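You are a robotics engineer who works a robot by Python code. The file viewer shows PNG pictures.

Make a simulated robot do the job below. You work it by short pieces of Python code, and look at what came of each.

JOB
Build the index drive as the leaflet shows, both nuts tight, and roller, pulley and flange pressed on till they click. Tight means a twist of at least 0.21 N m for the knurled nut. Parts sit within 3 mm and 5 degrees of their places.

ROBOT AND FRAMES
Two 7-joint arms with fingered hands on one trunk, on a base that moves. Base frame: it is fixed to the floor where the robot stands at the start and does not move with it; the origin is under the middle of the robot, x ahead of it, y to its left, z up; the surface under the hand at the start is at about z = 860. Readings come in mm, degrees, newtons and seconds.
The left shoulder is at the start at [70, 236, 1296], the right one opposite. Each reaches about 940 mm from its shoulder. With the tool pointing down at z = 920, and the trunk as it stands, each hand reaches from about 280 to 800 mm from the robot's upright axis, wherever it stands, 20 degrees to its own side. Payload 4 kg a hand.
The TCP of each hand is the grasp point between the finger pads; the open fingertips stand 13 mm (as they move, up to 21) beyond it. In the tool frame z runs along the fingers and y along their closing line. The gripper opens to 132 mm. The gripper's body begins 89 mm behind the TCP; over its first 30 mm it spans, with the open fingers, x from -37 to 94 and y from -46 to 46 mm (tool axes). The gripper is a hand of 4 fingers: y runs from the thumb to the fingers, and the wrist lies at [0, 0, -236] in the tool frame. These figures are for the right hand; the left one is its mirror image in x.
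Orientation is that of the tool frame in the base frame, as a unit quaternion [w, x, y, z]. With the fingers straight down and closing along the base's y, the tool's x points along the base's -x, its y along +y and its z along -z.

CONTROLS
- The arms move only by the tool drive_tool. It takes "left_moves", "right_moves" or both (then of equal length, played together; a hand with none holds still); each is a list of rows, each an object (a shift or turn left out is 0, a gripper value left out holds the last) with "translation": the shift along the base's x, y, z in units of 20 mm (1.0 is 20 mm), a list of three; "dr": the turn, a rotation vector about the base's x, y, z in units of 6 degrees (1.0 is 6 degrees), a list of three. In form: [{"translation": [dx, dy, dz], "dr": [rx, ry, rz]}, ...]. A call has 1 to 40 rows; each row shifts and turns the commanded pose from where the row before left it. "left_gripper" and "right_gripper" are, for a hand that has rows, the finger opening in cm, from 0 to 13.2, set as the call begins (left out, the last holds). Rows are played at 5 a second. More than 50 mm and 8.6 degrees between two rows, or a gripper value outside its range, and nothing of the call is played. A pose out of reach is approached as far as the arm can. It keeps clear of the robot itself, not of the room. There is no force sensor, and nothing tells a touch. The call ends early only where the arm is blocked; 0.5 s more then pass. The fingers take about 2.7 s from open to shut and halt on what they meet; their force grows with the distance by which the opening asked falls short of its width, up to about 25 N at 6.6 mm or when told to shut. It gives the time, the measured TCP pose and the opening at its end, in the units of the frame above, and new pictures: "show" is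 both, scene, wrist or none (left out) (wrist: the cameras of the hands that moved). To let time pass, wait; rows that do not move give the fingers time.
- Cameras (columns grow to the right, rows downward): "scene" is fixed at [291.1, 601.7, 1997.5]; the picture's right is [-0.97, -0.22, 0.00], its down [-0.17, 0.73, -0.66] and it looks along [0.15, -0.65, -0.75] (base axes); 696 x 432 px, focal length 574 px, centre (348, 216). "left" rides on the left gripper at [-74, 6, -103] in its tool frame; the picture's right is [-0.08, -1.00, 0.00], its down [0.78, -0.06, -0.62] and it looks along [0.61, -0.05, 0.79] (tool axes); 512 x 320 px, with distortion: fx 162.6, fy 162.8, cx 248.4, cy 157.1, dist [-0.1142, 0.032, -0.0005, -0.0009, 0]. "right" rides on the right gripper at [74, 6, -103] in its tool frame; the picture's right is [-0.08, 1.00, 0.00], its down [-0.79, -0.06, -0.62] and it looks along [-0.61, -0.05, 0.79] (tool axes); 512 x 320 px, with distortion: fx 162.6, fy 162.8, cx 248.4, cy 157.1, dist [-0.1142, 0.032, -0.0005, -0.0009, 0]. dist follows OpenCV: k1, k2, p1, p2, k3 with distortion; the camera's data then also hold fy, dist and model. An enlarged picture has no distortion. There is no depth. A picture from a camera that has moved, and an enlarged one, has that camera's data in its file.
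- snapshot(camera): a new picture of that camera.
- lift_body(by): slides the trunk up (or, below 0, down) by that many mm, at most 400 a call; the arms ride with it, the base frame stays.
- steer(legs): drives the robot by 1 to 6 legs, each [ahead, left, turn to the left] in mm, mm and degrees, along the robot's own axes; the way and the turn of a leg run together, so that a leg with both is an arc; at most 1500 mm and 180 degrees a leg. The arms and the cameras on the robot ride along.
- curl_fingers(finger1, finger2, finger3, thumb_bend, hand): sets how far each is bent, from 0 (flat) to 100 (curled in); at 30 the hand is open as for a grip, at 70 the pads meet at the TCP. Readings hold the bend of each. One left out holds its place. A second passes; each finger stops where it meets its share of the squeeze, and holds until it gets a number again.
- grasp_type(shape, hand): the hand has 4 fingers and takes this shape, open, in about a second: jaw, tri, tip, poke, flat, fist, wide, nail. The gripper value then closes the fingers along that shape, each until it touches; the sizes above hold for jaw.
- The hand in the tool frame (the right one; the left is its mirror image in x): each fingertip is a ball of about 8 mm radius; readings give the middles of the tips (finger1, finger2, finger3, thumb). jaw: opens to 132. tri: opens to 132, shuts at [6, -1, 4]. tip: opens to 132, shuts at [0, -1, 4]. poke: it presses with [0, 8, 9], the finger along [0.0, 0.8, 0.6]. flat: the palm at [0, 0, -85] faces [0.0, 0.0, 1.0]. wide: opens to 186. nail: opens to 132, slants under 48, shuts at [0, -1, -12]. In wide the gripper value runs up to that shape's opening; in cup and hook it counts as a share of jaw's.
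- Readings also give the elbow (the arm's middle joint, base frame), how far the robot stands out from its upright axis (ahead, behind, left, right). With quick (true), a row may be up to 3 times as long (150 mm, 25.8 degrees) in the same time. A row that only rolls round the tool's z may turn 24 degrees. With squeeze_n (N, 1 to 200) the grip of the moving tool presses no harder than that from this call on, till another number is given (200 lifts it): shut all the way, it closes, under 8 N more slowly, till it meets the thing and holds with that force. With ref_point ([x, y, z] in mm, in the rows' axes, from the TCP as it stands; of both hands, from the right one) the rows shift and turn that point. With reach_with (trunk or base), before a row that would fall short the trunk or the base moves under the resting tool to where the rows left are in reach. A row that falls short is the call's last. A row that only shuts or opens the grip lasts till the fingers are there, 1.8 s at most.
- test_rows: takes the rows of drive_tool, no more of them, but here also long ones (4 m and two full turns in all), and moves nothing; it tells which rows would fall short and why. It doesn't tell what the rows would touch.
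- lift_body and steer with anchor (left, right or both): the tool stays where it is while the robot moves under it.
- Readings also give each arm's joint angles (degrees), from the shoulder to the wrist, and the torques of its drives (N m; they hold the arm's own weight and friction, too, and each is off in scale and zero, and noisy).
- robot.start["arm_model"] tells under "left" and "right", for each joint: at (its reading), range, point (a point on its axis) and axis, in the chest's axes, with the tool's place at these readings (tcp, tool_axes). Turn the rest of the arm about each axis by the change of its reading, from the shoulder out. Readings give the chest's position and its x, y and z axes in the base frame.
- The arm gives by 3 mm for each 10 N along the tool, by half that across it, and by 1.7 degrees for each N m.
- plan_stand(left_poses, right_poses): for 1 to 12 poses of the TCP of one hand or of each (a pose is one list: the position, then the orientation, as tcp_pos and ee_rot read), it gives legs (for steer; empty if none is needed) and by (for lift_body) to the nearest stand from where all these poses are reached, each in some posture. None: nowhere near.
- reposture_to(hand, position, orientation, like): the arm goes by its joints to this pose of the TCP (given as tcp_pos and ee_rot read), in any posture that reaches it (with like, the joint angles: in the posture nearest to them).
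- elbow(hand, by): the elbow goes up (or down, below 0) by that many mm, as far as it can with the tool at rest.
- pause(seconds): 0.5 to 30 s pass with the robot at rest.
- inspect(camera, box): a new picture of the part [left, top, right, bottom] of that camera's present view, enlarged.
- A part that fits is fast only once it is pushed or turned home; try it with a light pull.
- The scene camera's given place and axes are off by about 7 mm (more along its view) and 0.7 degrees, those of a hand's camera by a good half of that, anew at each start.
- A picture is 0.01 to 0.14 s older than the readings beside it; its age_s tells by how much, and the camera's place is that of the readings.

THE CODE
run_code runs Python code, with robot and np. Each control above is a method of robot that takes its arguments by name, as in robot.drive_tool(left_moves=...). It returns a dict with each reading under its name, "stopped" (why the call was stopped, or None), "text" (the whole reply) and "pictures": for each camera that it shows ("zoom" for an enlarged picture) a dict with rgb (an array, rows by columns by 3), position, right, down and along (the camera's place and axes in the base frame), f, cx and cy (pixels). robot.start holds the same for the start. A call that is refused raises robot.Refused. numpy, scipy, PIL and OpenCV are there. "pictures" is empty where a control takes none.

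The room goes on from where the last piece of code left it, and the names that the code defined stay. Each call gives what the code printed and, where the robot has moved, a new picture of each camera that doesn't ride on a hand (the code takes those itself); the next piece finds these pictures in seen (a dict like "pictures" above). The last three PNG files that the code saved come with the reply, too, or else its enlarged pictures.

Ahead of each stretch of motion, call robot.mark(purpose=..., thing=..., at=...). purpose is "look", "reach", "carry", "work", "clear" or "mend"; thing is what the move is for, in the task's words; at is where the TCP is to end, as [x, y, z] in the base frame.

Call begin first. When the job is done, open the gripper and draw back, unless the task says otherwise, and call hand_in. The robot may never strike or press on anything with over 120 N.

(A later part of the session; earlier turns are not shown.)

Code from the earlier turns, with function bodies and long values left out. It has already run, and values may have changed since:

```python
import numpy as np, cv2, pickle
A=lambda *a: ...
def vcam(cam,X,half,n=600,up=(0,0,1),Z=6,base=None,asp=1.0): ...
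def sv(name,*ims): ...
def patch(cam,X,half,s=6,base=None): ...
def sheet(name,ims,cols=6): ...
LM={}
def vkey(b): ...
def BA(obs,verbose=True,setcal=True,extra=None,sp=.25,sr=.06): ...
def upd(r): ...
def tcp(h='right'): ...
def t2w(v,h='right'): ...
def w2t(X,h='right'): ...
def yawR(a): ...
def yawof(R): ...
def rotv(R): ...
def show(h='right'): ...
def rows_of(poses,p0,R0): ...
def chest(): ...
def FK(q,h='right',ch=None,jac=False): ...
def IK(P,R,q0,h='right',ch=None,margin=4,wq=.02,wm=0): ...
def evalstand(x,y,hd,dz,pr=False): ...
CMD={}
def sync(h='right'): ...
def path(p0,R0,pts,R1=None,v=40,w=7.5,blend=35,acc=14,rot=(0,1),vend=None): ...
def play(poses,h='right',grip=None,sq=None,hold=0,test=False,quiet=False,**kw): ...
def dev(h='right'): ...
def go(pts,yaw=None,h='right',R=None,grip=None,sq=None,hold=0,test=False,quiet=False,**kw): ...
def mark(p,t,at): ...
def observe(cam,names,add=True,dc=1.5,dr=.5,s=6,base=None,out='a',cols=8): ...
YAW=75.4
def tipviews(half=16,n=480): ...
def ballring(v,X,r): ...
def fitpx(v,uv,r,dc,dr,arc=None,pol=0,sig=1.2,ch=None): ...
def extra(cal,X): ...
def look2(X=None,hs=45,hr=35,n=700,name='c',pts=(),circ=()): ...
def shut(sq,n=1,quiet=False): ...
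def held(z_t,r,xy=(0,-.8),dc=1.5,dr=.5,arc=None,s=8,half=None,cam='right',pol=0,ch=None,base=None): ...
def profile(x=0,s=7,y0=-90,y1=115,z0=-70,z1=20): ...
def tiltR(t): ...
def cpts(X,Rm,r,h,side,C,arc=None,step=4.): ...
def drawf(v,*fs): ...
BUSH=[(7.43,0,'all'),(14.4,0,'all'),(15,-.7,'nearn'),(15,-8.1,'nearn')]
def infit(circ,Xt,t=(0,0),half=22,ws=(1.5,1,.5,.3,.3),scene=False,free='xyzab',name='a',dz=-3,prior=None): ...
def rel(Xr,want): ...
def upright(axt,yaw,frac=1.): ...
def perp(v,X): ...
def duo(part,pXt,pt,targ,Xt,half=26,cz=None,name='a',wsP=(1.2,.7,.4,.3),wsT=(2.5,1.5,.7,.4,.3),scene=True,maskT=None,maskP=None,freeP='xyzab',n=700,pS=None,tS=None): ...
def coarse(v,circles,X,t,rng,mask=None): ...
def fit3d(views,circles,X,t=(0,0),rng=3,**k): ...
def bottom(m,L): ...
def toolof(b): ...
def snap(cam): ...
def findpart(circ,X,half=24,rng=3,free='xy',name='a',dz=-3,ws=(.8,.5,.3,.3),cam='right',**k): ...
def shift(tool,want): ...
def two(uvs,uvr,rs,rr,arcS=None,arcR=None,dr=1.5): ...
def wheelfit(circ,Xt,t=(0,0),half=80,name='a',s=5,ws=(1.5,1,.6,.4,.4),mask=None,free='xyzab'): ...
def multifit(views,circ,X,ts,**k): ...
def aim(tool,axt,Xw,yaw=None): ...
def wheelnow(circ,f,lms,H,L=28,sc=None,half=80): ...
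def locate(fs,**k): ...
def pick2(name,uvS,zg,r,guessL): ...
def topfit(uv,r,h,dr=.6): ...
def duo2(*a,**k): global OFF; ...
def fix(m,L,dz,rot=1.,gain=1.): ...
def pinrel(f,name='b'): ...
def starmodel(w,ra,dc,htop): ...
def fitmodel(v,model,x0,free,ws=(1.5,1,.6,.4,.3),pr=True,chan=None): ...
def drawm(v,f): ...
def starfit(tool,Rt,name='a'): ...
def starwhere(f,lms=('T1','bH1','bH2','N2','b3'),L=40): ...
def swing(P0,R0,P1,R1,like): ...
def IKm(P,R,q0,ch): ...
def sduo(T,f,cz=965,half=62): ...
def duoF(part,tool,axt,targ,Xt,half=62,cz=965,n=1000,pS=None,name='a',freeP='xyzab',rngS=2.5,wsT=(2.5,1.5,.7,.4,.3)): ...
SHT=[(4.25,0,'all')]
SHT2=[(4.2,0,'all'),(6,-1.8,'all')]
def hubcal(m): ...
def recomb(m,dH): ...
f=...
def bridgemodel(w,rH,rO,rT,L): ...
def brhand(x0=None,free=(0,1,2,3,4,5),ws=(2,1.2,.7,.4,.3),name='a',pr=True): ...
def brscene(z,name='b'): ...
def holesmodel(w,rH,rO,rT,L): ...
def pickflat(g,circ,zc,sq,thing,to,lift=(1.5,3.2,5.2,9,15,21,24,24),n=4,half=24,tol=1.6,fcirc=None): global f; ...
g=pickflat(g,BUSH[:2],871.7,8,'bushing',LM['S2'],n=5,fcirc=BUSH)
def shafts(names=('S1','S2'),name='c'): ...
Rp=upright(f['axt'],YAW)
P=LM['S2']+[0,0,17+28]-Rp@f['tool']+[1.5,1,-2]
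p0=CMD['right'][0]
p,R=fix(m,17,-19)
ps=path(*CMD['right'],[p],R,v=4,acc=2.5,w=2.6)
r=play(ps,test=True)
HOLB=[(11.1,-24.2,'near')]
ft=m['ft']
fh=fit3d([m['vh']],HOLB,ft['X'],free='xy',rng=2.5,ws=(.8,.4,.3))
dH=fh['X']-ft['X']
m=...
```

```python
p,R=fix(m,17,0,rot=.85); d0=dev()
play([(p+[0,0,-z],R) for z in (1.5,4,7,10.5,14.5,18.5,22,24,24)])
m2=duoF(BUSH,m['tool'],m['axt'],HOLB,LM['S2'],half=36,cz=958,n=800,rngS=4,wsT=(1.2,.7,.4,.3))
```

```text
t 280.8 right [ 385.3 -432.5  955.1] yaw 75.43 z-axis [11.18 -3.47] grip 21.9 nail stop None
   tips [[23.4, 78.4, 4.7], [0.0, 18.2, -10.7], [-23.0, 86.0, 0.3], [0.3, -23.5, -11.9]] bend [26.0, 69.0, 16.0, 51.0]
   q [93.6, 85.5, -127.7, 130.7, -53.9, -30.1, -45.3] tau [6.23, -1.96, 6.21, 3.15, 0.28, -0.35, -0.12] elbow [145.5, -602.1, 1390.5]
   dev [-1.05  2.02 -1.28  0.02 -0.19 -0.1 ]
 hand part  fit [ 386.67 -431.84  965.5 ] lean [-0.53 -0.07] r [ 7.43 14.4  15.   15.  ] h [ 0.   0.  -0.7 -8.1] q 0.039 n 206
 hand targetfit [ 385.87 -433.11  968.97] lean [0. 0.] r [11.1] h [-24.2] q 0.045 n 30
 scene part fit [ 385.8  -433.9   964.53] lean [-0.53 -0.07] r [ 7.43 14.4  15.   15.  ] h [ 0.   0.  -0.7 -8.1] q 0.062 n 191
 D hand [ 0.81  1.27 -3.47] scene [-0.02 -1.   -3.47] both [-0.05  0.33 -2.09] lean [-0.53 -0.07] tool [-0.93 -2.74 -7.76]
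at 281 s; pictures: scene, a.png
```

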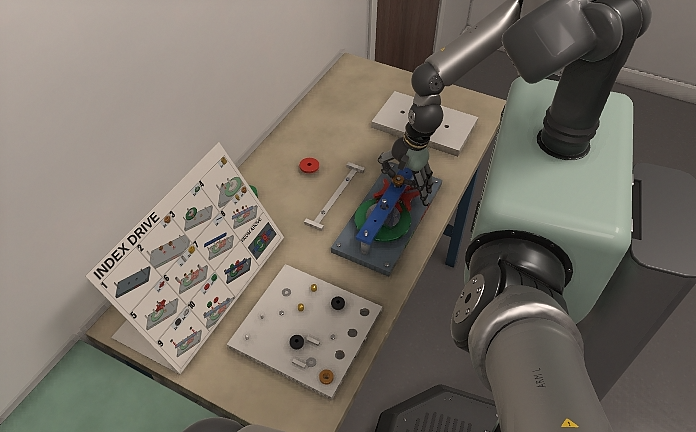

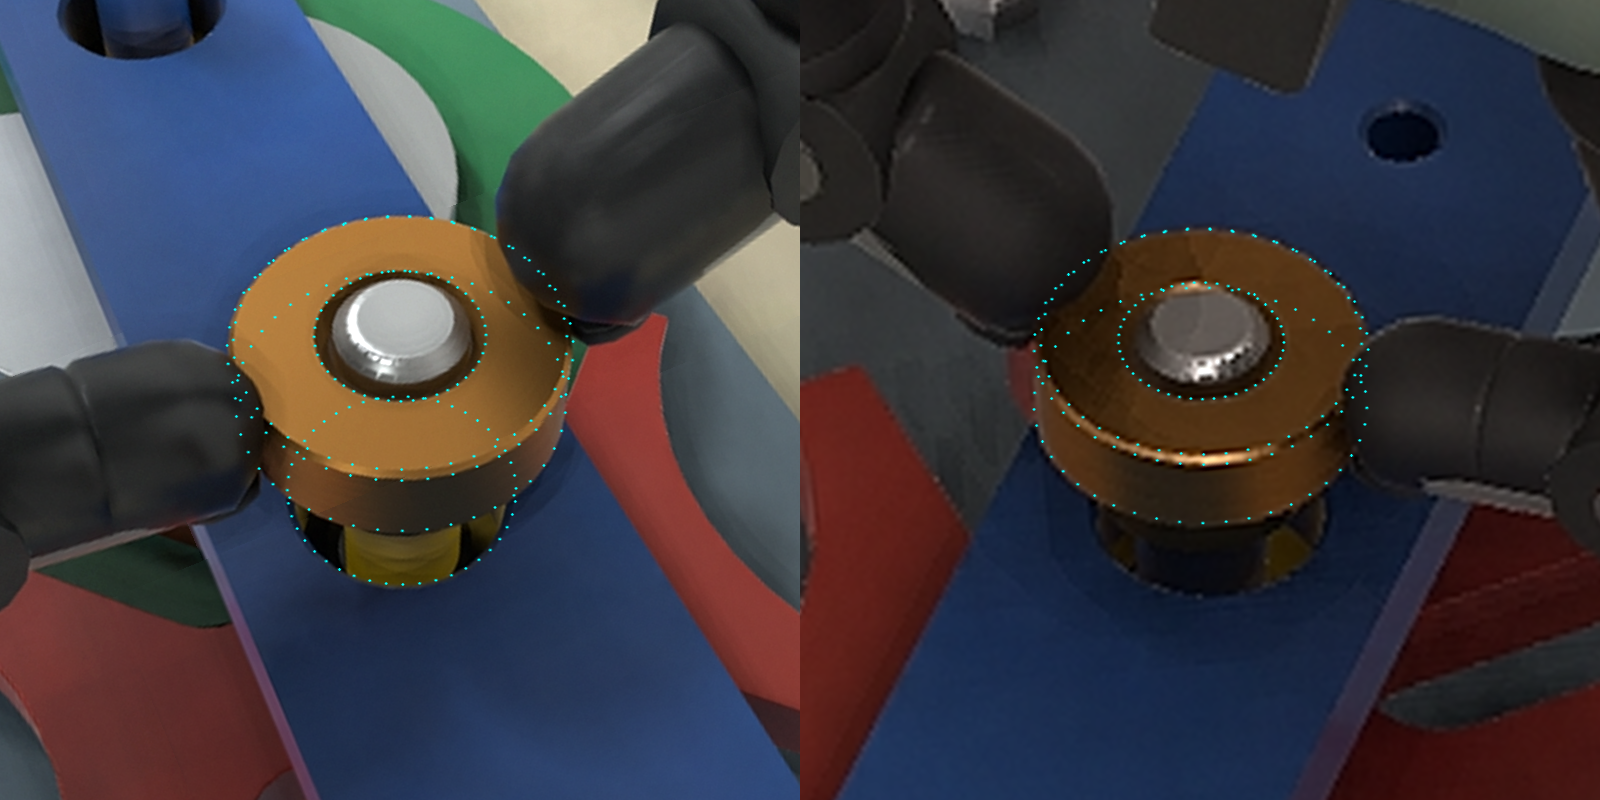

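```python
p=CMD['right'][0]+[-.4,-.4,0]; R=CMD['right'][1]
play([(p+[0,0,-z],R) for z in (2,4.5,7,9.5,11.5,11.5)])
m2=duoF(BUSH,m2['tool'],m2['axt'],[(15,-22,'nearn')],LM['S2'],half=36,cz=952,n=800,rngS=4,wsT=(1.2,.7,.4,.3))
```

```text
t 282.1 right [ 385.4 -434.4  946.2] yaw 75.43 z-axis [11.18 -3.47] grip 21.9 nail stop None
   tips [[23.4, 78.4, 4.7], [0.0, 18.2, -10.7], [-23.0, 86.0, 0.3], [0.3, -23.5, -11.9]] bend [26.0, 69.0, 16.0, 51.0]
   q [92.1, 84.7, -128.4, 129.4, -51.2, -30.7, -46.6] tau [6.12, -2.03, 6.84, 2.79, 0.38, -0.24, -0.11] elbow [150.6, -599.8, 1392.0]
   dev [-0.55  0.52  1.32  0.02 -0.19 -0.1 ]
 hand part  fit [ 386.05 -432.64  955.77] lean [-1.03  1.08] r [ 7.43 14.4  15.   15.  ] h [ 0.   0.  -0.7 -8.1] q 0.072 n 193
 hand targetfit [ 385.71 -433.09  970.51] lean [0. 0.] r [15.] h [-22.] q 0.031 n 27
 scene part fit [ 385.72 -435.59  953.26] lean [-1.03  1.08] r [ 7.43 14.4  15.   15.  ] h [ 0.   0.  -0.7 -8.1] q 0.094 n 175
 D hand [  0.34   0.45 -14.74] scene [ -0.1   -2.69 -14.74] both [ -0.44  -0.78 -12.93] lean [-1.03  1.08] tool [-0.79 -2.55 -8.03]
at 282 s; pictures: scene, a.png
```

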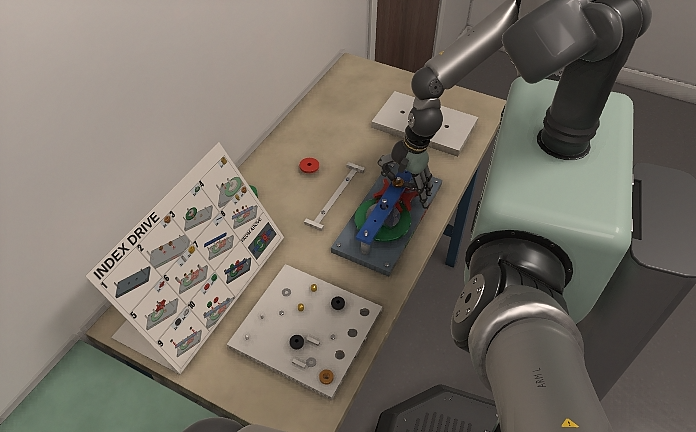

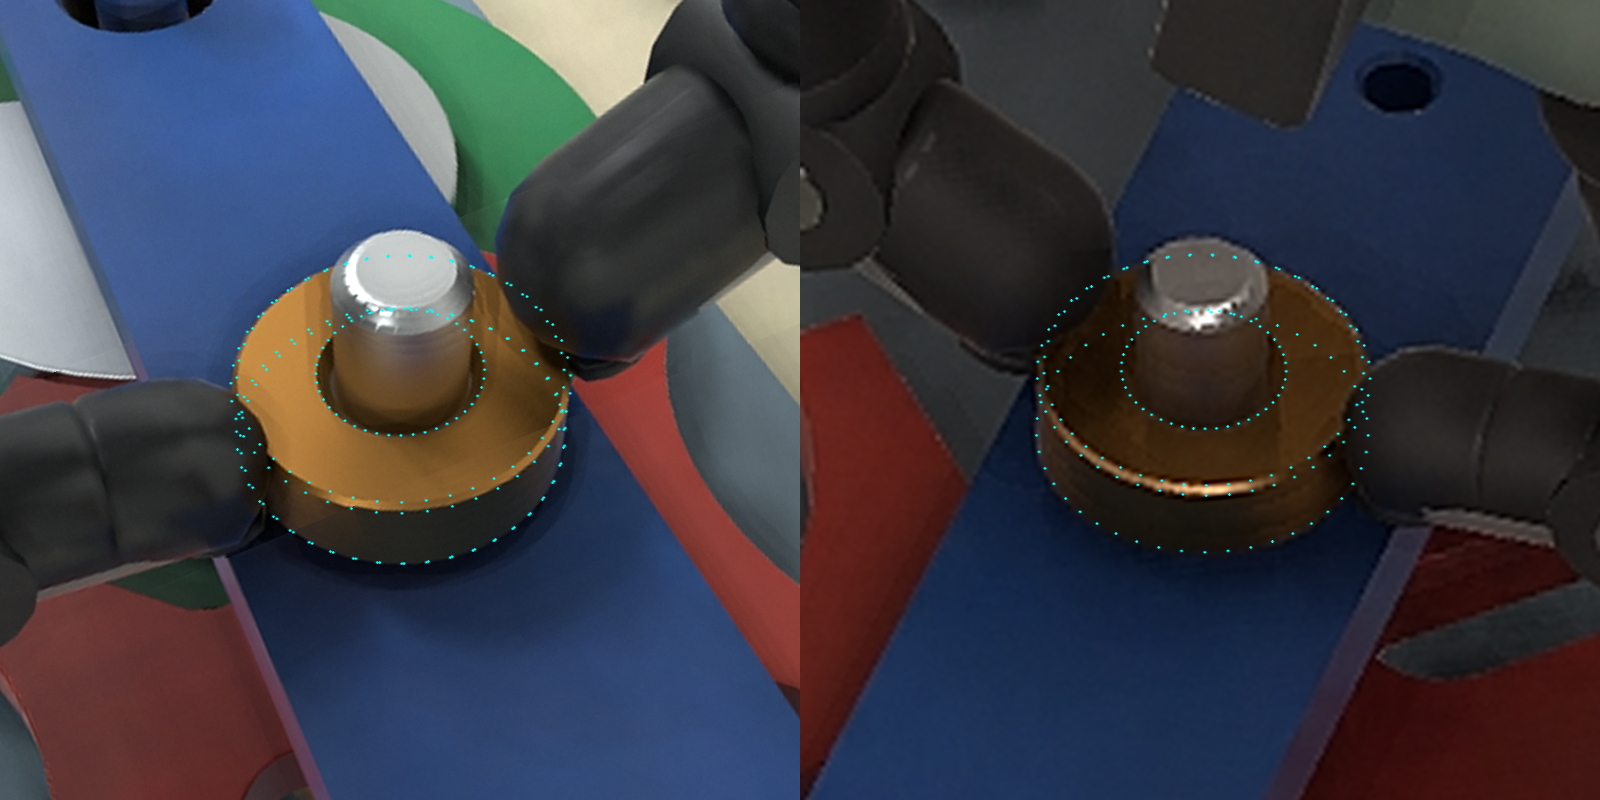

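```python
p0=CMD['right'][0].copy()
mark('clear','bushing',p0+[0,0,55])
play([],grip=39,hold=3)
BU2=[(7.43,0,'near'),(14.4,0,'near'),(15,-0.7,'nearn')]
def seat(circ,X,half=26,name='a',free='xy',rng=3,cams=('right','scene')):
    """a standing part and the shaft tip in both cameras -> part top minus shaft tip"""
    out=[];ims=[]
    for cam in cams:
        b=snap(cam); v=vcam(cam,A(X)+[0,0,4],half,700,base=b)
        ft=fit3d([v],SHT2,A(X[0],X[1],968),free='xy',rng=3,ws=(.8,.4,.3)); fp=fit3d([v],circ,ft['X']+[0,0,X[2]-968],free=free,rng=rng,ws=(.8,.4,.3))
        out.append((perp(v,fp['X']),fp['X']-ft['X'])); ims.append(drawf(v,ft,fp))
    D=np.linalg.solve(out[0][0]+out[1][0],out[0][0]@out[0][1]+out[1][0]@out[1][1]); print('part - tip',D); sv(name,*ims); return D
D=seat(BU2,A(385.5,-433.3,953.5))
```

```text
t 284.2 right [ 385.4 -434.5  945.7] yaw 75.43 z-axis [11.18 -3.47] grip 38.7 nail stop None
   tips [[23.2, 101.5, -10.7], [-0.4, 27.6, -10.5], [-22.9, 100.4, -9.6], [0.4, -28.8, -12.1]] bend [2.0, 62.0, 2.0, 45.0]
   q [92.0, 84.7, -128.5, 129.3, -51.1, -30.7, -46.7] tau [6.37, -1.82, 6.33, 3.04, 0.15, -0.21, 0.01] elbow [150.7, -603.6, 1387.8]
   dev [-0.55  0.42  0.82  0.02 -0.19 -0.1 ]
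fit [ 386.66 -432.28  968.  ] lean [0. 0.] r [4.2 6. ] h [ 0.  -1.8] q 0.065 n 153
fit [ 386.38 -433.01  953.5 ] lean [0. 0.] r [ 7.43 14.4  15.  ] h [ 0.   0.  -0.7] q 0.066 n 102
fit [ 385.74 -433.47  968.  ] lean [0. 0.] r [4.2 6. ] h [ 0.  -1.8] q 0.092 n 136
fit [ 385.78 -432.57  953.5 ] lean [0. 0.] r [ 7.43 14.4  15.  ] h [ 0.   0.  -0.7] q 0.046 n 93
part - tip [  0.18  -0.09 -15.46]
at 284 s; pictures: scene, a.png
```

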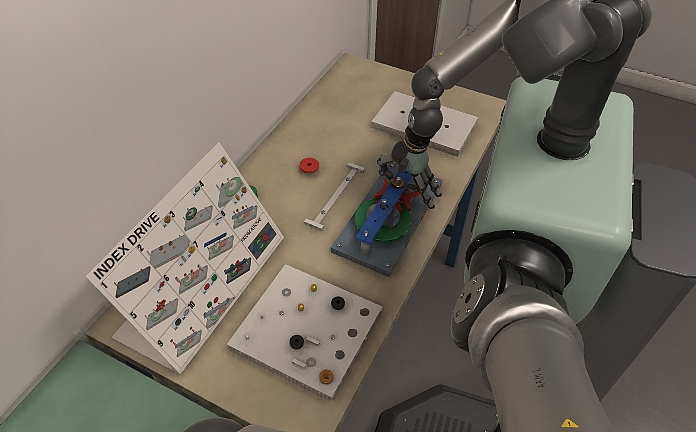

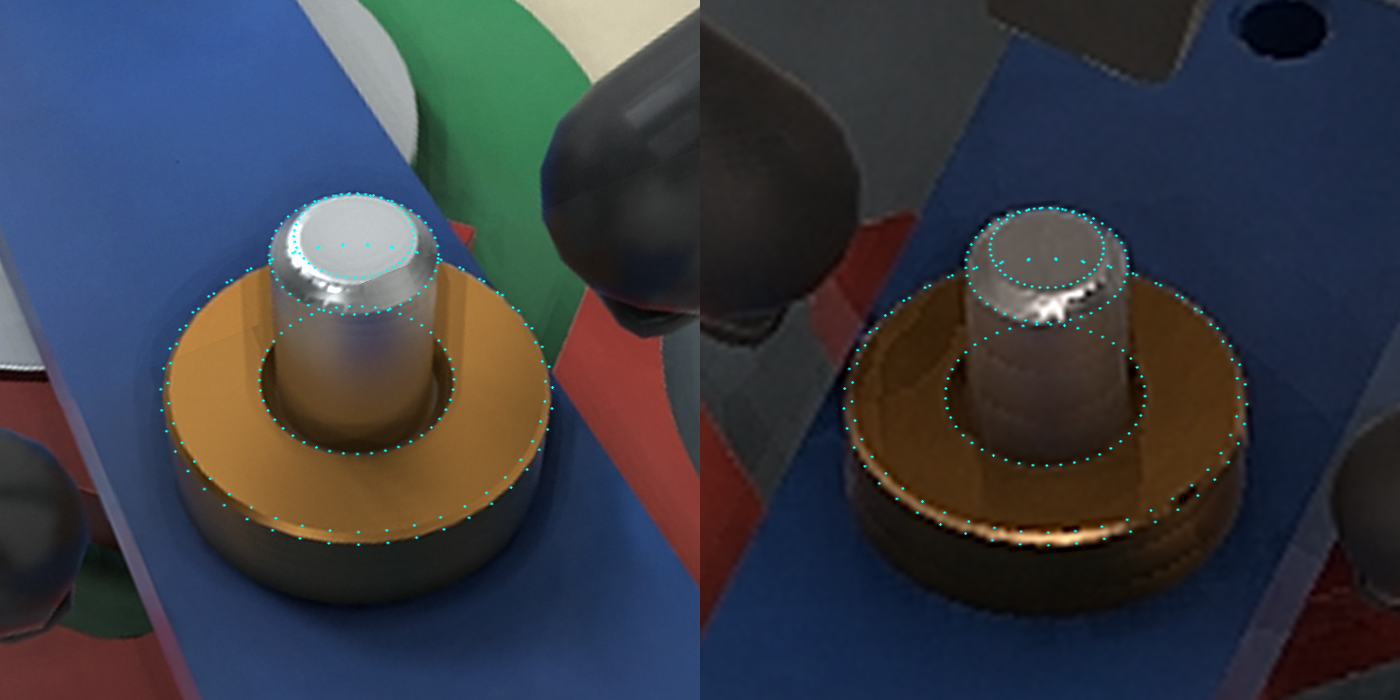

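```python
p0=CMD['right'][0].copy()
H=A(446.3+1,89.8+2,904)
ps=path(*CMD['right'],[p0+[0,0,62],H+[-5,-60,85],H],yawR(100),v=46,blend=[16,45],rot=(.08,.7))
r=play(ps,test=True)
print(np.round([p for p,R in ps]))
if 'every row' in r['text']:
    mark('reach','bushing',[H[0],H[1],872])
    play(ps,hold=1)
    g=findpart(BUSH[:2],LM['b1']+[0,2,0],half=24,rng=5,free='xyz',dz=-5)
    a,b=look2(LM['b1'],hs=110,hr=70)
```

```text
17 every row is in reach
right fingertips at the last pose, as now bent (base frame): [[350.0, 53.0, 915.0], [418.0, 88.0, 915.0], [342.0, 98.0, 914.0], [474.0, 98.0, 917.0]]
[[ 386. -435.  952.]
 [ 386. -435.  973.]
 [ 387. -428. 1005.]
 [ 392. -383. 1005.]
 [ 398. -338. 1003.]
 [ 403. -293. 1001.]
 [ 408. -248. 1000.]
 [ 414. -203.  998.]
 [ 419. -158.  996.]
 [ 425. -113.  995.]
 [ 430.  -68.  993.]
 [ 436.  -23.  991.]
 [ 441.   21.  983.]
 [ 444.   56.  955.]
 [ 446.   76.  927.]
 [ 447.   88.  910.]
 [ 447.   92.  904.]]
t 288.7 right [444.   92.6 904.9] yaw 99.98 z-axis [ 0.09 -0.07] grip 38.7 nail stop None
   tips [[23.2, 101.5, -10.7], [-0.4, 27.6, -10.5], [-22.9, 99.9, -10.6], [0.4, -28.8, -12.1]] bend [2.0, 62.0, 2.0, 45.0]
   q [79.7, -16.0, -116.6, 84.2, -65.3, -7.7, -5.0] tau [15.06, -3.69, 8.21, 2.12, 0.02, -0.04, -0.08] elbow [456.8, -164.8, 1339.8]
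   dev [-3.3   0.8   0.9  -0.07 -0.09 -0.02]
fit [444.82  92.16 886.84] lean [0. 0.] r [ 7.43 14.4 ] h [0. 0.] q 0.034 n 170
   in tool [ 1.09 -0.39 19.38] tcp [444.24  93.16 906.22] cmd [447.3  91.8 904. ]
at 289 s; pictures: scene, a.png, c.png
```

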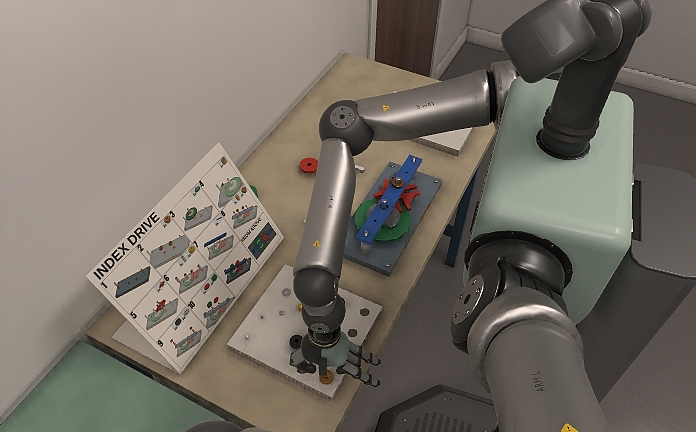

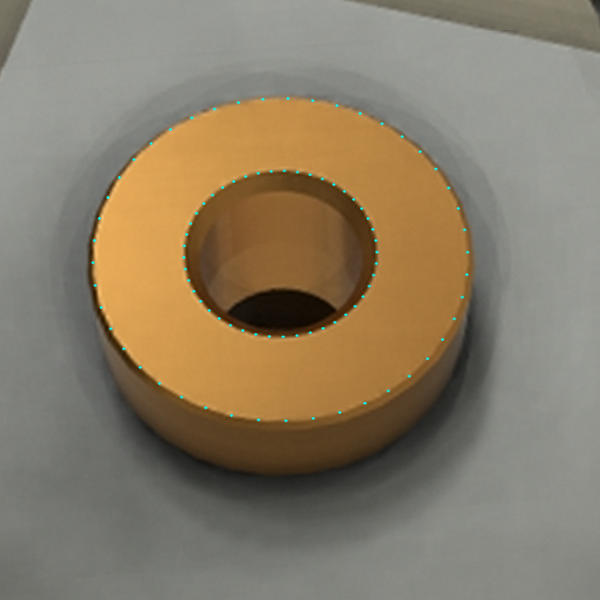

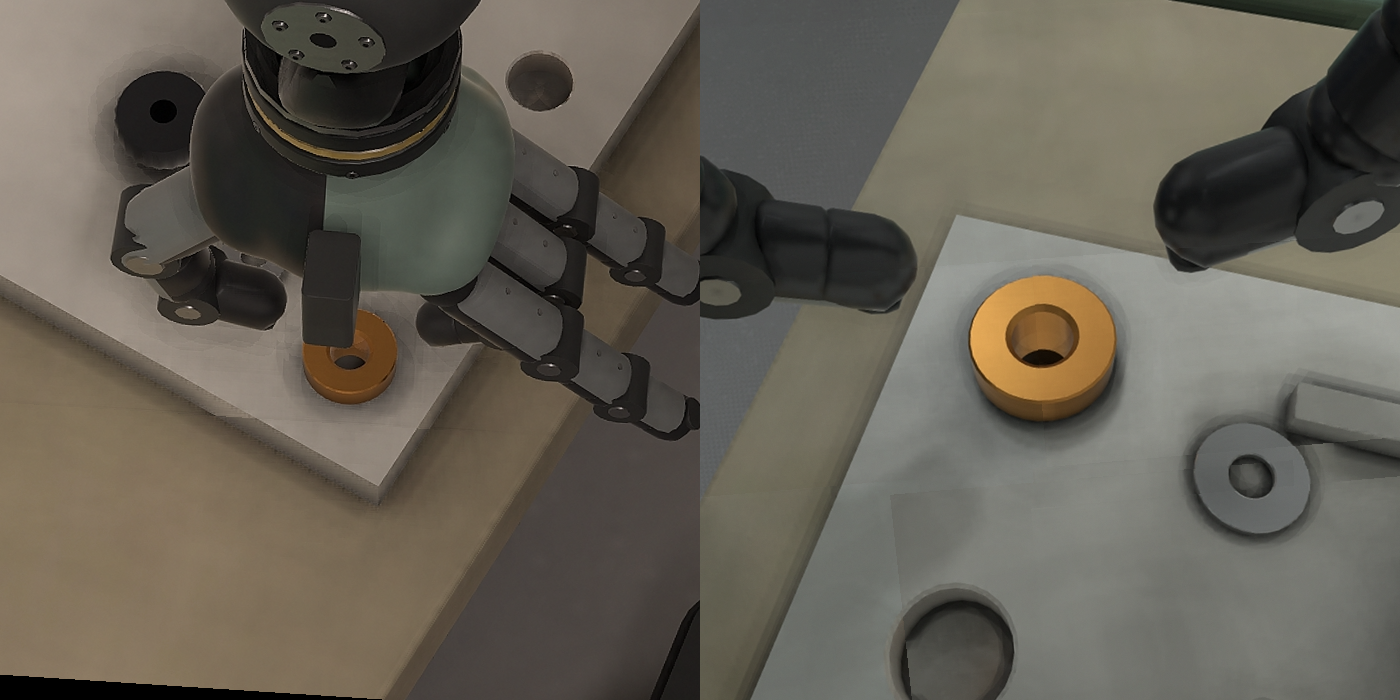

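```python
g=pickflat(g,BUSH[:2],870.7,8,'bushing',LM['S1'],n=5,fcirc=BUSH)
```

```text
t 290.0 right [445.5  91.5 872.7] yaw 99.98 z-axis [ 0. -0.] grip 39.8 nail stop None
   tips [[23.2, 101.5, -10.7], [0.3, 28.0, -11.0], [-22.9, 99.9, -10.6], [0.4, -28.8, -12.1]] bend [2.0, 62.0, 2.0, 45.0]
   q [75.1, -16.0, -116.9, 80.0, -65.1, -10.4, -8.9] tau [13.44, -4.36, 6.69, 1.36, 0.15, -0.14, -0.02] elbow [452.3, -167.7, 1306.6]
   dev [-1.59  0.84  2.    0.    0.   -0.02]
fit [445.15  92.68 885.38] lean [0. 0.] r [ 7.43 14.4 ] h [0. 0.] q 0.021 n 175
   in tool [  0.71  -0.26 -11.67] tcp [444.76  93.33 873.71] cmd [447.09  90.66 870.7 ]
t 291.5 right [445.7  92.5 871.8] yaw 99.98 z-axis [ 0.09 -0.07] grip 26.2 nail stop None
   tips [[23.2, 94.9, -5.3], [0.3, 19.0, -12.6], [-22.9, 94.1, -5.3], [0.3, -23.4, -13.1]] bend [9.0, 69.0, 11.0, 50.0]
   q [75.0, -16.0, -117.0, 80.0, -65.0, -10.5, -8.9] tau [14.17, -3.95, 7.08, 1.13, -0.06, -0.16, -0.04] elbow [454.2, -163.6, 1308.9]
   dev [-1.39  1.84  1.1  -0.07 -0.09 -0.02]
t 293.6 right [446.5  91.7 895.7] yaw 99.98 z-axis [ 0.09 -0.07] grip 24.8 nail stop None
   tips [[22.6, 78.5, 3.4], [0.3, 19.0, -12.6], [-23.3, 77.0, 3.1], [-0.6, -22.9, -12.8]] bend [26.0, 69.0, 27.0, 50.0]
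   q [77.3, -15.1, -114.7, 83.2, -67.3, -9.9, -6.9] tau [14.61, -4.21, 8.25, 1.8, -0.12, -0.16, 0.03] elbow [457.1, -169.3, 1324.2]
   dev [-0.59  1.04  1.   -0.07 -0.09 -0.02]
fit [446.8   90.31 907.71] lean [2.67 0.13] r [ 7.43 14.4  15.   15.  ] h [ 0.   0.  -0.7 -8.1] q 0.036 n 214
   in tool [  0.94  -1.34 -11.73] lean in tool [ 0.35 -2.68]
at 294 s; pictures: scene, a.png, b.png
```

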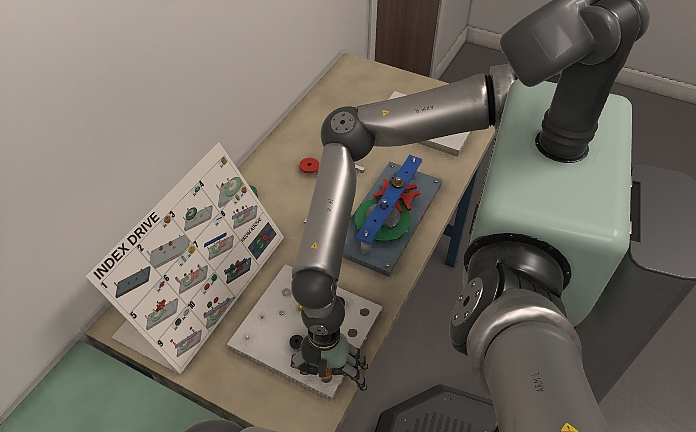

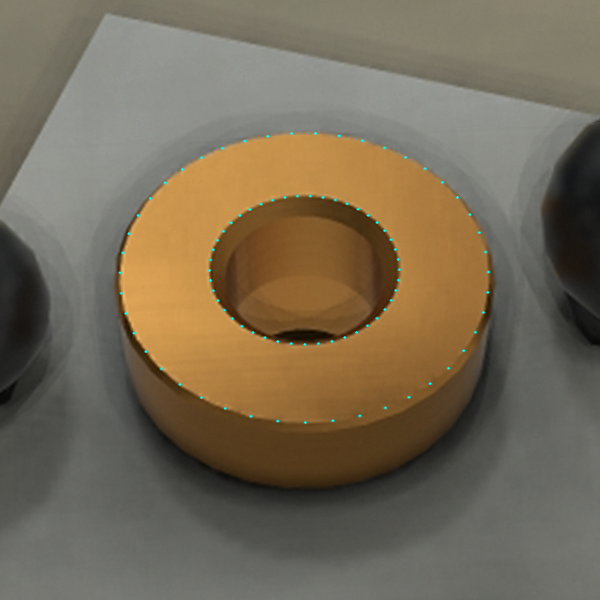

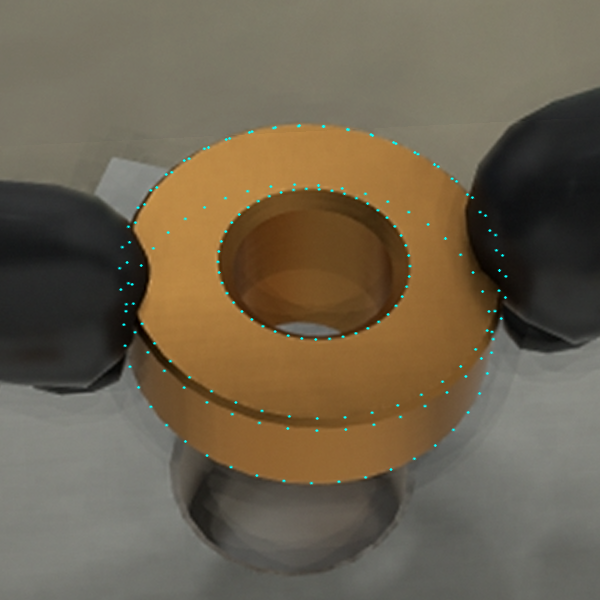

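```python
shafts(('S1',))
Rp=upright(f['axt'],YAW)
P=LM['S1']+[0,0,17+28]-Rp@f['tool']+[1.5,1,-2]
p0=CMD['right'][0]
ps=path(*CMD['right'],[p0+[-2,-60,95],P+[4,55,3],P],Rp,v=40,acc=8,blend=[70,30],rot=(.1,.8))
r=play(ps,test=True)
if 'every row' in r['text']:
    mark('carry','bushing',P)
    play(ps,hold=1)
    m=duoF(BUSH,f['tool'],f['axt'],SHT2,LM['S1'],half=38,cz=988,n=800,rngS=4,wsT=(1.2,.7,.4,.3)); print('bottom',bottom(m,17))
```

```text
fit [ 407.44 -350.14  968.  ] lean [0. 0.] r [4.25] h [0.] q 0.078 n 80
18 every row is in reach
right fingertips at the last pose, as now bent (base frame): [[326.0, -350.0, 992.0], [388.0, -342.0, 1011.0], [339.0, -305.0, 993.0], [429.0, -353.0, 1013.0]]
t 298.4 right [ 406.8 -348.2  999.8] yaw 75.62 z-axis [ 2.67 -0.83] grip 24.5 nail stop None
   tips [[22.6, 78.5, 3.4], [0.1, 19.1, -10.7], [-23.3, 77.0, 3.1], [-0.1, -23.6, -13.1]] bend [26.0, 69.0, 27.0, 50.0]
   q [99.9, 64.9, -123.6, 133.6, -68.3, -16.4, -16.8] tau [10.6, -3.79, 6.7, 2.05, -0.04, -0.1, -0.02] elbow [271.5, -574.7, 1420.6]
   dev [-1.6  -0.1   0.59  0.17 -0.16  0.22]
 hand part  fit [ 406.85 -348.78 1013.25] lean [-0.17 -0.25] r [ 7.43 14.4  15.   15.  ] h [ 0.   0.  -0.7 -8.1] q 0.041 n 219
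 hand targetfit [ 407.11 -351.04  970.44] lean [0. 0.] r [4.2 6. ] h [ 0.  -1.8] q 0.077 n 161
 scene part fit [ 406.94 -350.44 1010.81] lean [-0.17 -0.25] r [ 7.43 14.4  15.   15.  ] h [ 0.   0.  -0.7 -8.1] q 0.076 n 199
 D hand [-0.27  2.27 42.81] scene [-0.5  -0.3  42.81] both [-0.75  1.2  44.33] lean [-0.17 -0.25] tool [  1.    -1.55 -11.53]
bottom [-0.7   1.27 27.33]
at 298 s; pictures: scene, c.png, a.png
```

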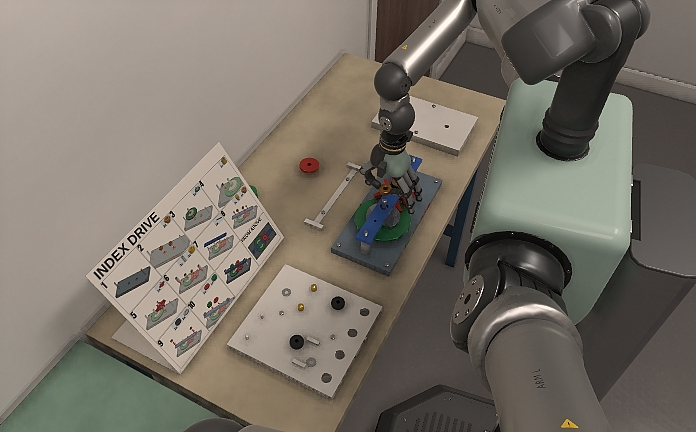

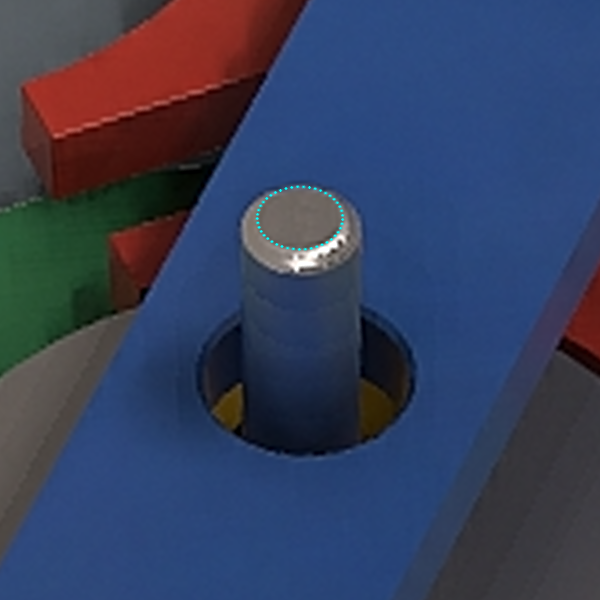

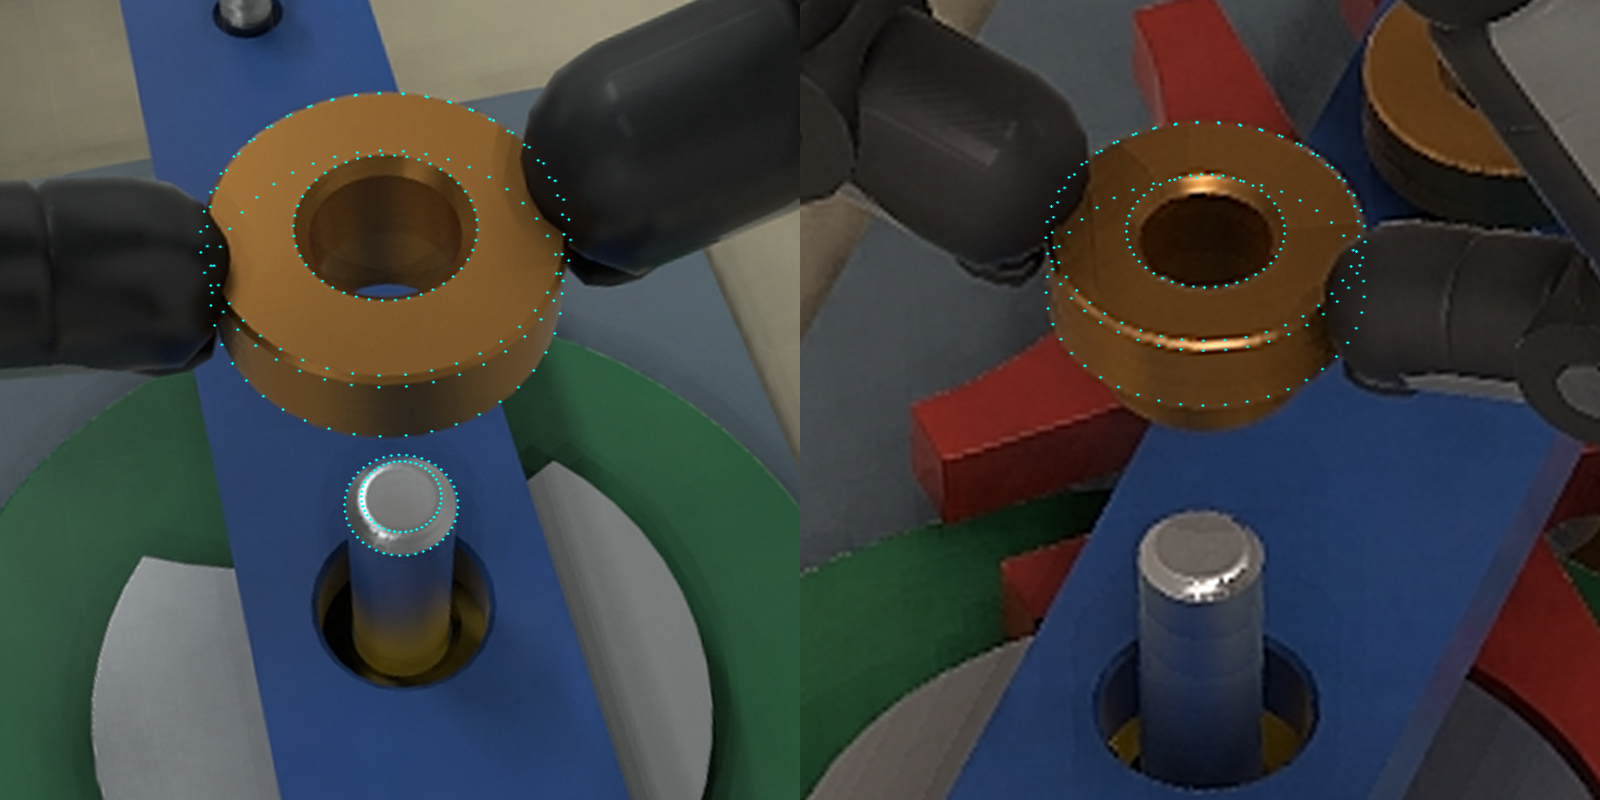

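```python
HOLB=[(11.1,-24.5,'near')]
ft=m['ft']; fh=fit3d([m['vh']],HOLB,ft['X'],free='xy',rng=2.5,ws=(.8,.4,.3)); dH=fh['X']-ft['X']; print(dH)
p,R=fix(m,17,-23.3)
mark('carry','bushing',p+[0,0,-35])
go([p+[0,0,10],p],R=R,v=8,acc=4,blend=6,hold=1)
m=duoF(BUSH,m['tool'],m['axt'],HOLB,LM['S1'],half=36,cz=968,n=800,rngS=4,wsT=(1.2,.7,.4,.3),name='b')
recomb(m,dH); bt=bottom(m,17); print('bottom',bt)
if np.hypot(*bt[:2])<1.5 and np.degrees(np.hypot(*m['ax'][:2]))<3:
    p,R=fix(m,17,0,rot=.7); 
    play([(p+[0,0,-z],R) for z in (1.5,4,7,10.5,14.5,18,21,23,23)])
    m2=duoF(BUSH,m['tool'],m['axt'],HOLB,LM['S1'],half=36,cz=958,n=800,rngS=4,wsT=(1.2,.7,.4,.3))
```

```text
fit [ 407.14 -351.44  970.44] lean [0. 0.] r [11.1] h [-24.5] q 0.090 n 29
[ 0.03 -0.4   0.  ]
t 299.8 right [ 408.  -348.3  976.9] yaw 75.63 z-axis [ 2.56 -1.06] grip 24.5 nail stop None
   tips [[22.6, 78.5, 3.4], [0.1, 19.1, -10.7], [-23.3, 77.0, 3.1], [-0.1, -23.6, -13.1]] bend [26.0, 69.0, 27.0, 50.0]
   q [97.0, 63.7, -125.3, 131.0, -64.7, -19.0, -18.9] tau [11.07, -2.47, 6.17, 2.2, 0.01, 0.01, -0.02] elbow [275.1, -570.8, 1411.3]
   dev [-1.11  1.04  0.99  0.19 -0.23  0.22]
 hand part  fit [ 408.01 -349.38  989.74] lean [-0.07 -0.32] r [ 7.43 14.4  15.   15.  ] h [ 0.   0.  -0.7 -8.1] q 0.039 n 217
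 hand targetfit [ 407.54 -351.42  970.37] lean [0. 0.] r [11.1] h [-24.5] q 0.084 n 30
 scene part fit [ 407.44 -350.96  987.36] lean [-0.07 -0.32] r [ 7.43 14.4  15.   15.  ] h [ 0.   0.  -0.7 -8.1] q 0.074 n 208
 D hand [ 0.47  2.04 19.36] scene [-0.01 -0.82 19.36] both [-0.19  0.81 21.1 ] lean [-0.07 -0.32] tool [  0.9   -1.6  -11.38]
bottom [-0.1   0.67  3.87]
t 302.1 right [ 406.9 -348.8  953.2] yaw 75.65 z-axis [ 2.8  -1.74] grip 23.4 nail stop None
   tips [[22.4, 79.2, 3.2], [0.3, 18.9, -10.5], [-23.7, 80.8, 3.3], [-0.1, -22.6, -12.9]] bend [25.0, 68.0, 24.0, 51.0]
   q [91.9, 62.7, -124.0, 128.5, -62.7, -22.1, -20.8] tau [9.81, -0.89, 5.52, 2.59, -0.09, 0.19, -0.09] elbow [279.3, -567.8, 1396.8]
   dev [-2.31  1.19  0.29 -0.27 -0.52  0.21]
 hand part  fit [ 407.5  -350.16  965.1 ] lean [ 3.18 -1.27] r [ 7.43 14.4  15.   15.  ] h [ 0.   0.  -0.7 -8.1] q 0.057 n 196
 hand targetfit [ 406.49 -351.58  970.68] lean [0. 0.] r [11.1] h [-24.5] q 0.109 n 29
 scene part fit [ 408.17 -352.66  962.41] lean [ 3.18 -1.27] r [ 7.43 14.4  15.   15.  ] h [ 0.   0.  -0.7 -8.1] q 0.069 n 182
 D hand [ 1.02  1.42 -5.59] scene [ 0.73 -2.52 -5.59] both [ 0.31 -0.21 -3.15] lean [ 3.18 -1.27] tool [ 1.88 -0.99 -9.44]
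at 302 s; pictures: scene, b.png, a.png
```

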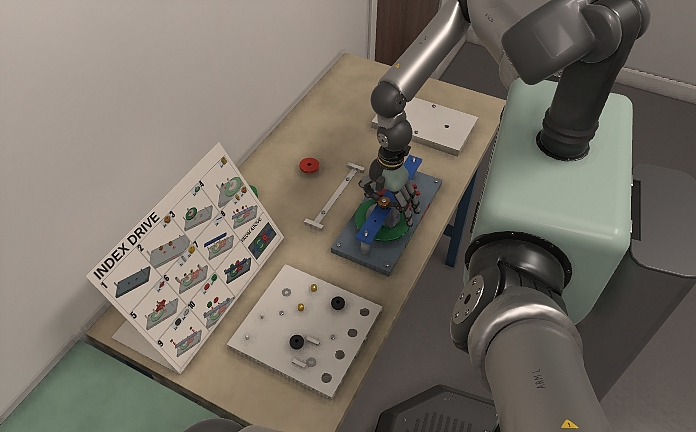

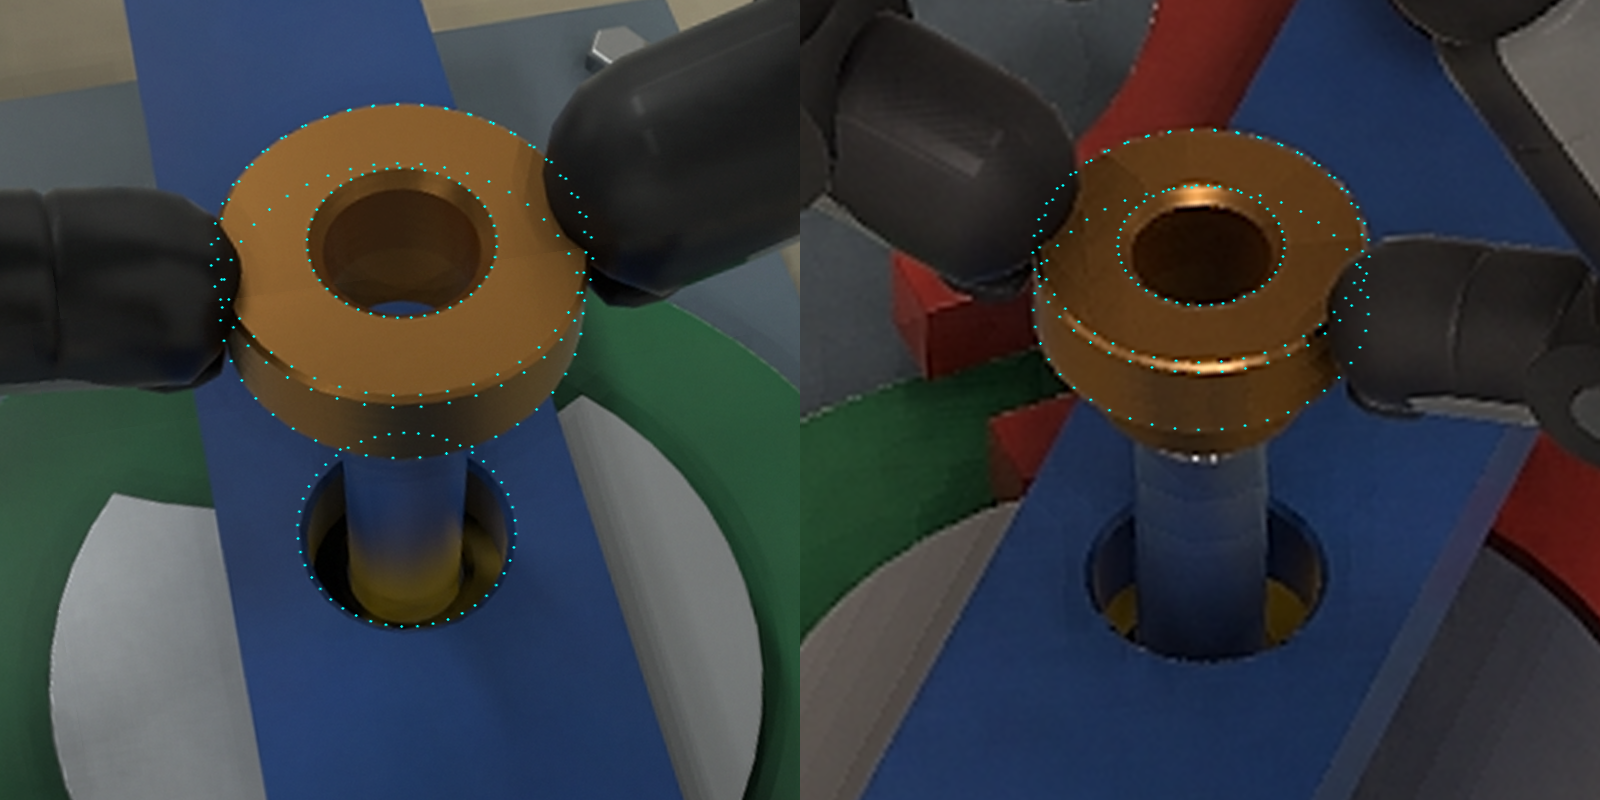

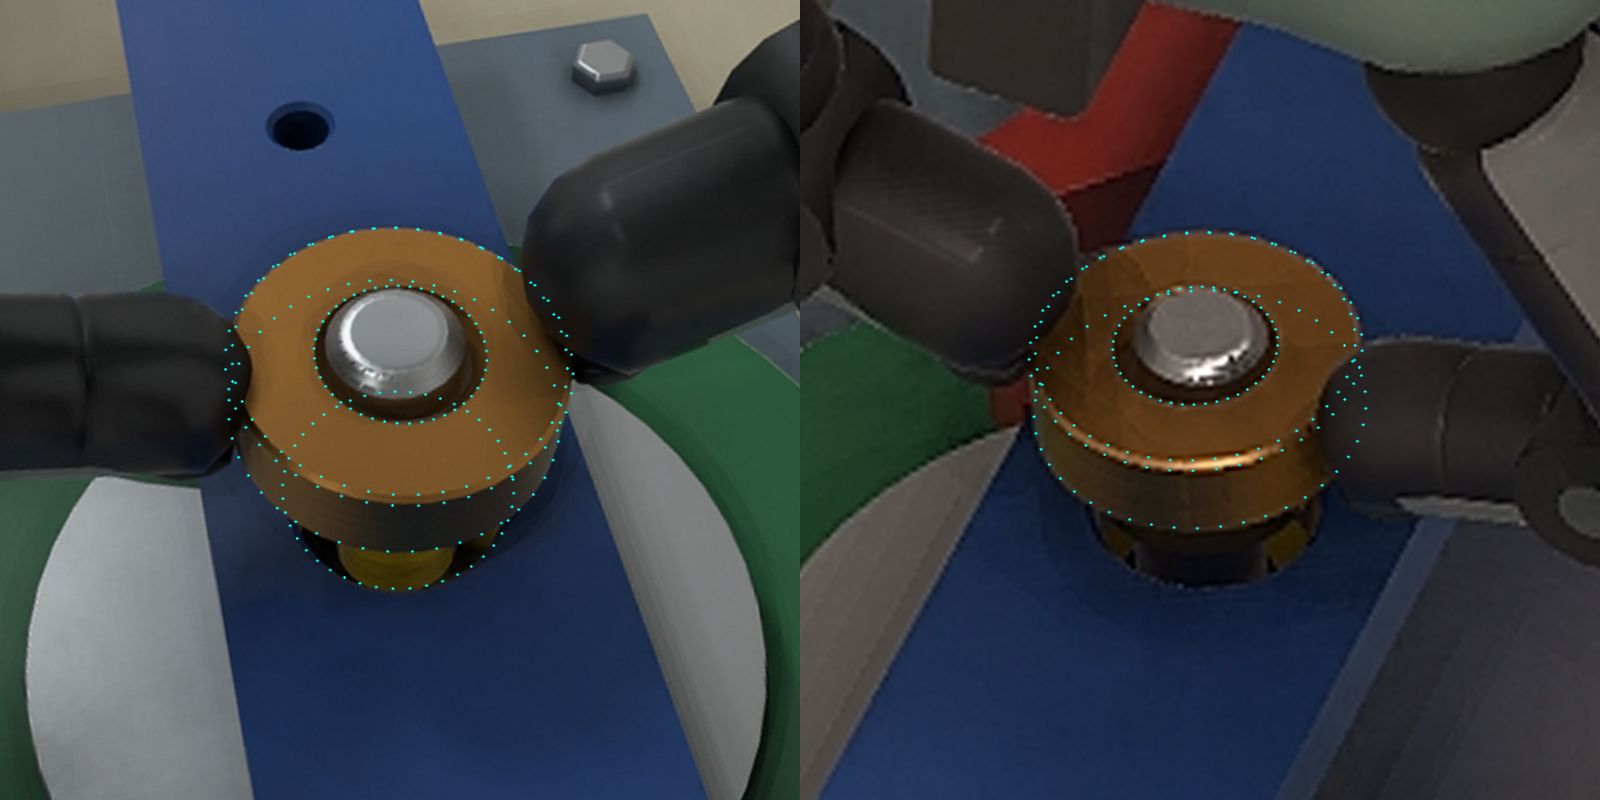

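```python
p=CMD['right'][0]+[-.5,-.6,0]; R=CMD['right'][1]
play([(p+[0,0,-z],R) for z in (1.5,3.5,6,8.5,10.5,10.5)])
mark('clear','bushing',p+[0,0,50])
play([],grip=39,hold=3)
D=seat(BU2,A(407.3,-351,953))
```

```text
t 303.4 right [ 407.3 -350.4  944.7] yaw 75.81 z-axis [ 2.89 -1.67] grip 23.6 nail stop None
   tips [[23.0, 78.4, 5.1], [0.3, 18.9, -10.5], [-23.6, 77.4, 3.1], [-0.1, -22.6, -12.9]] bend [26.0, 69.0, 26.0, 50.0]
   q [90.4, 62.4, -124.3, 127.3, -61.2, -22.9, -22.0] tau [10.04, -0.2, 5.17, 2.22, -0.45, -0.04, 0.02] elbow [280.2, -566.5, 1393.0]
   dev [-1.41  0.19  2.29 -0.2  -0.6   0.37]
t 305.2 right [ 407.9 -350.3  941.1] yaw 75.64 z-axis [ 2.66 -1.56] grip 38.6 nail stop None
   tips [[22.8, 102.0, -11.5], [0.4, 27.4, -11.3], [-23.2, 99.0, -9.2], [-0.1, -29.3, -12.1]] bend [1.0, 63.0, 3.0, 44.0]
   q [90.2, 62.2, -124.3, 127.1, -61.1, -22.8, -21.9] tau [10.88, -1.62, 6.72, 3.15, -0.04, -0.06, -0.12] elbow [283.3, -568.5, 1388.7]
   dev [-0.81  0.29 -1.31 -0.09 -0.38  0.21]
fit [ 405.76 -351.72  968.  ] lean [0. 0.] r [4.2 6. ] h [ 0.  -1.8] q 0.107 n 150
fit [ 405.78 -352.1   953.  ] lean [0. 0.] r [ 7.43 14.4  15.  ] h [ 0.   0.  -0.7] q 0.078 n 95
fit [ 407.12 -350.45  968.  ] lean [0. 0.] r [4.2 6. ] h [ 0.  -1.8] q 0.096 n 148
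fit [ 407.08 -350.27  953.  ] lean [0. 0.] r [ 7.43 14.4  15.  ] h [ 0.   0.  -0.7] q 0.057 n 100
part - tip [  0.07  -0.16 -15.34]
at 305 s; pictures: scene, a.png
```

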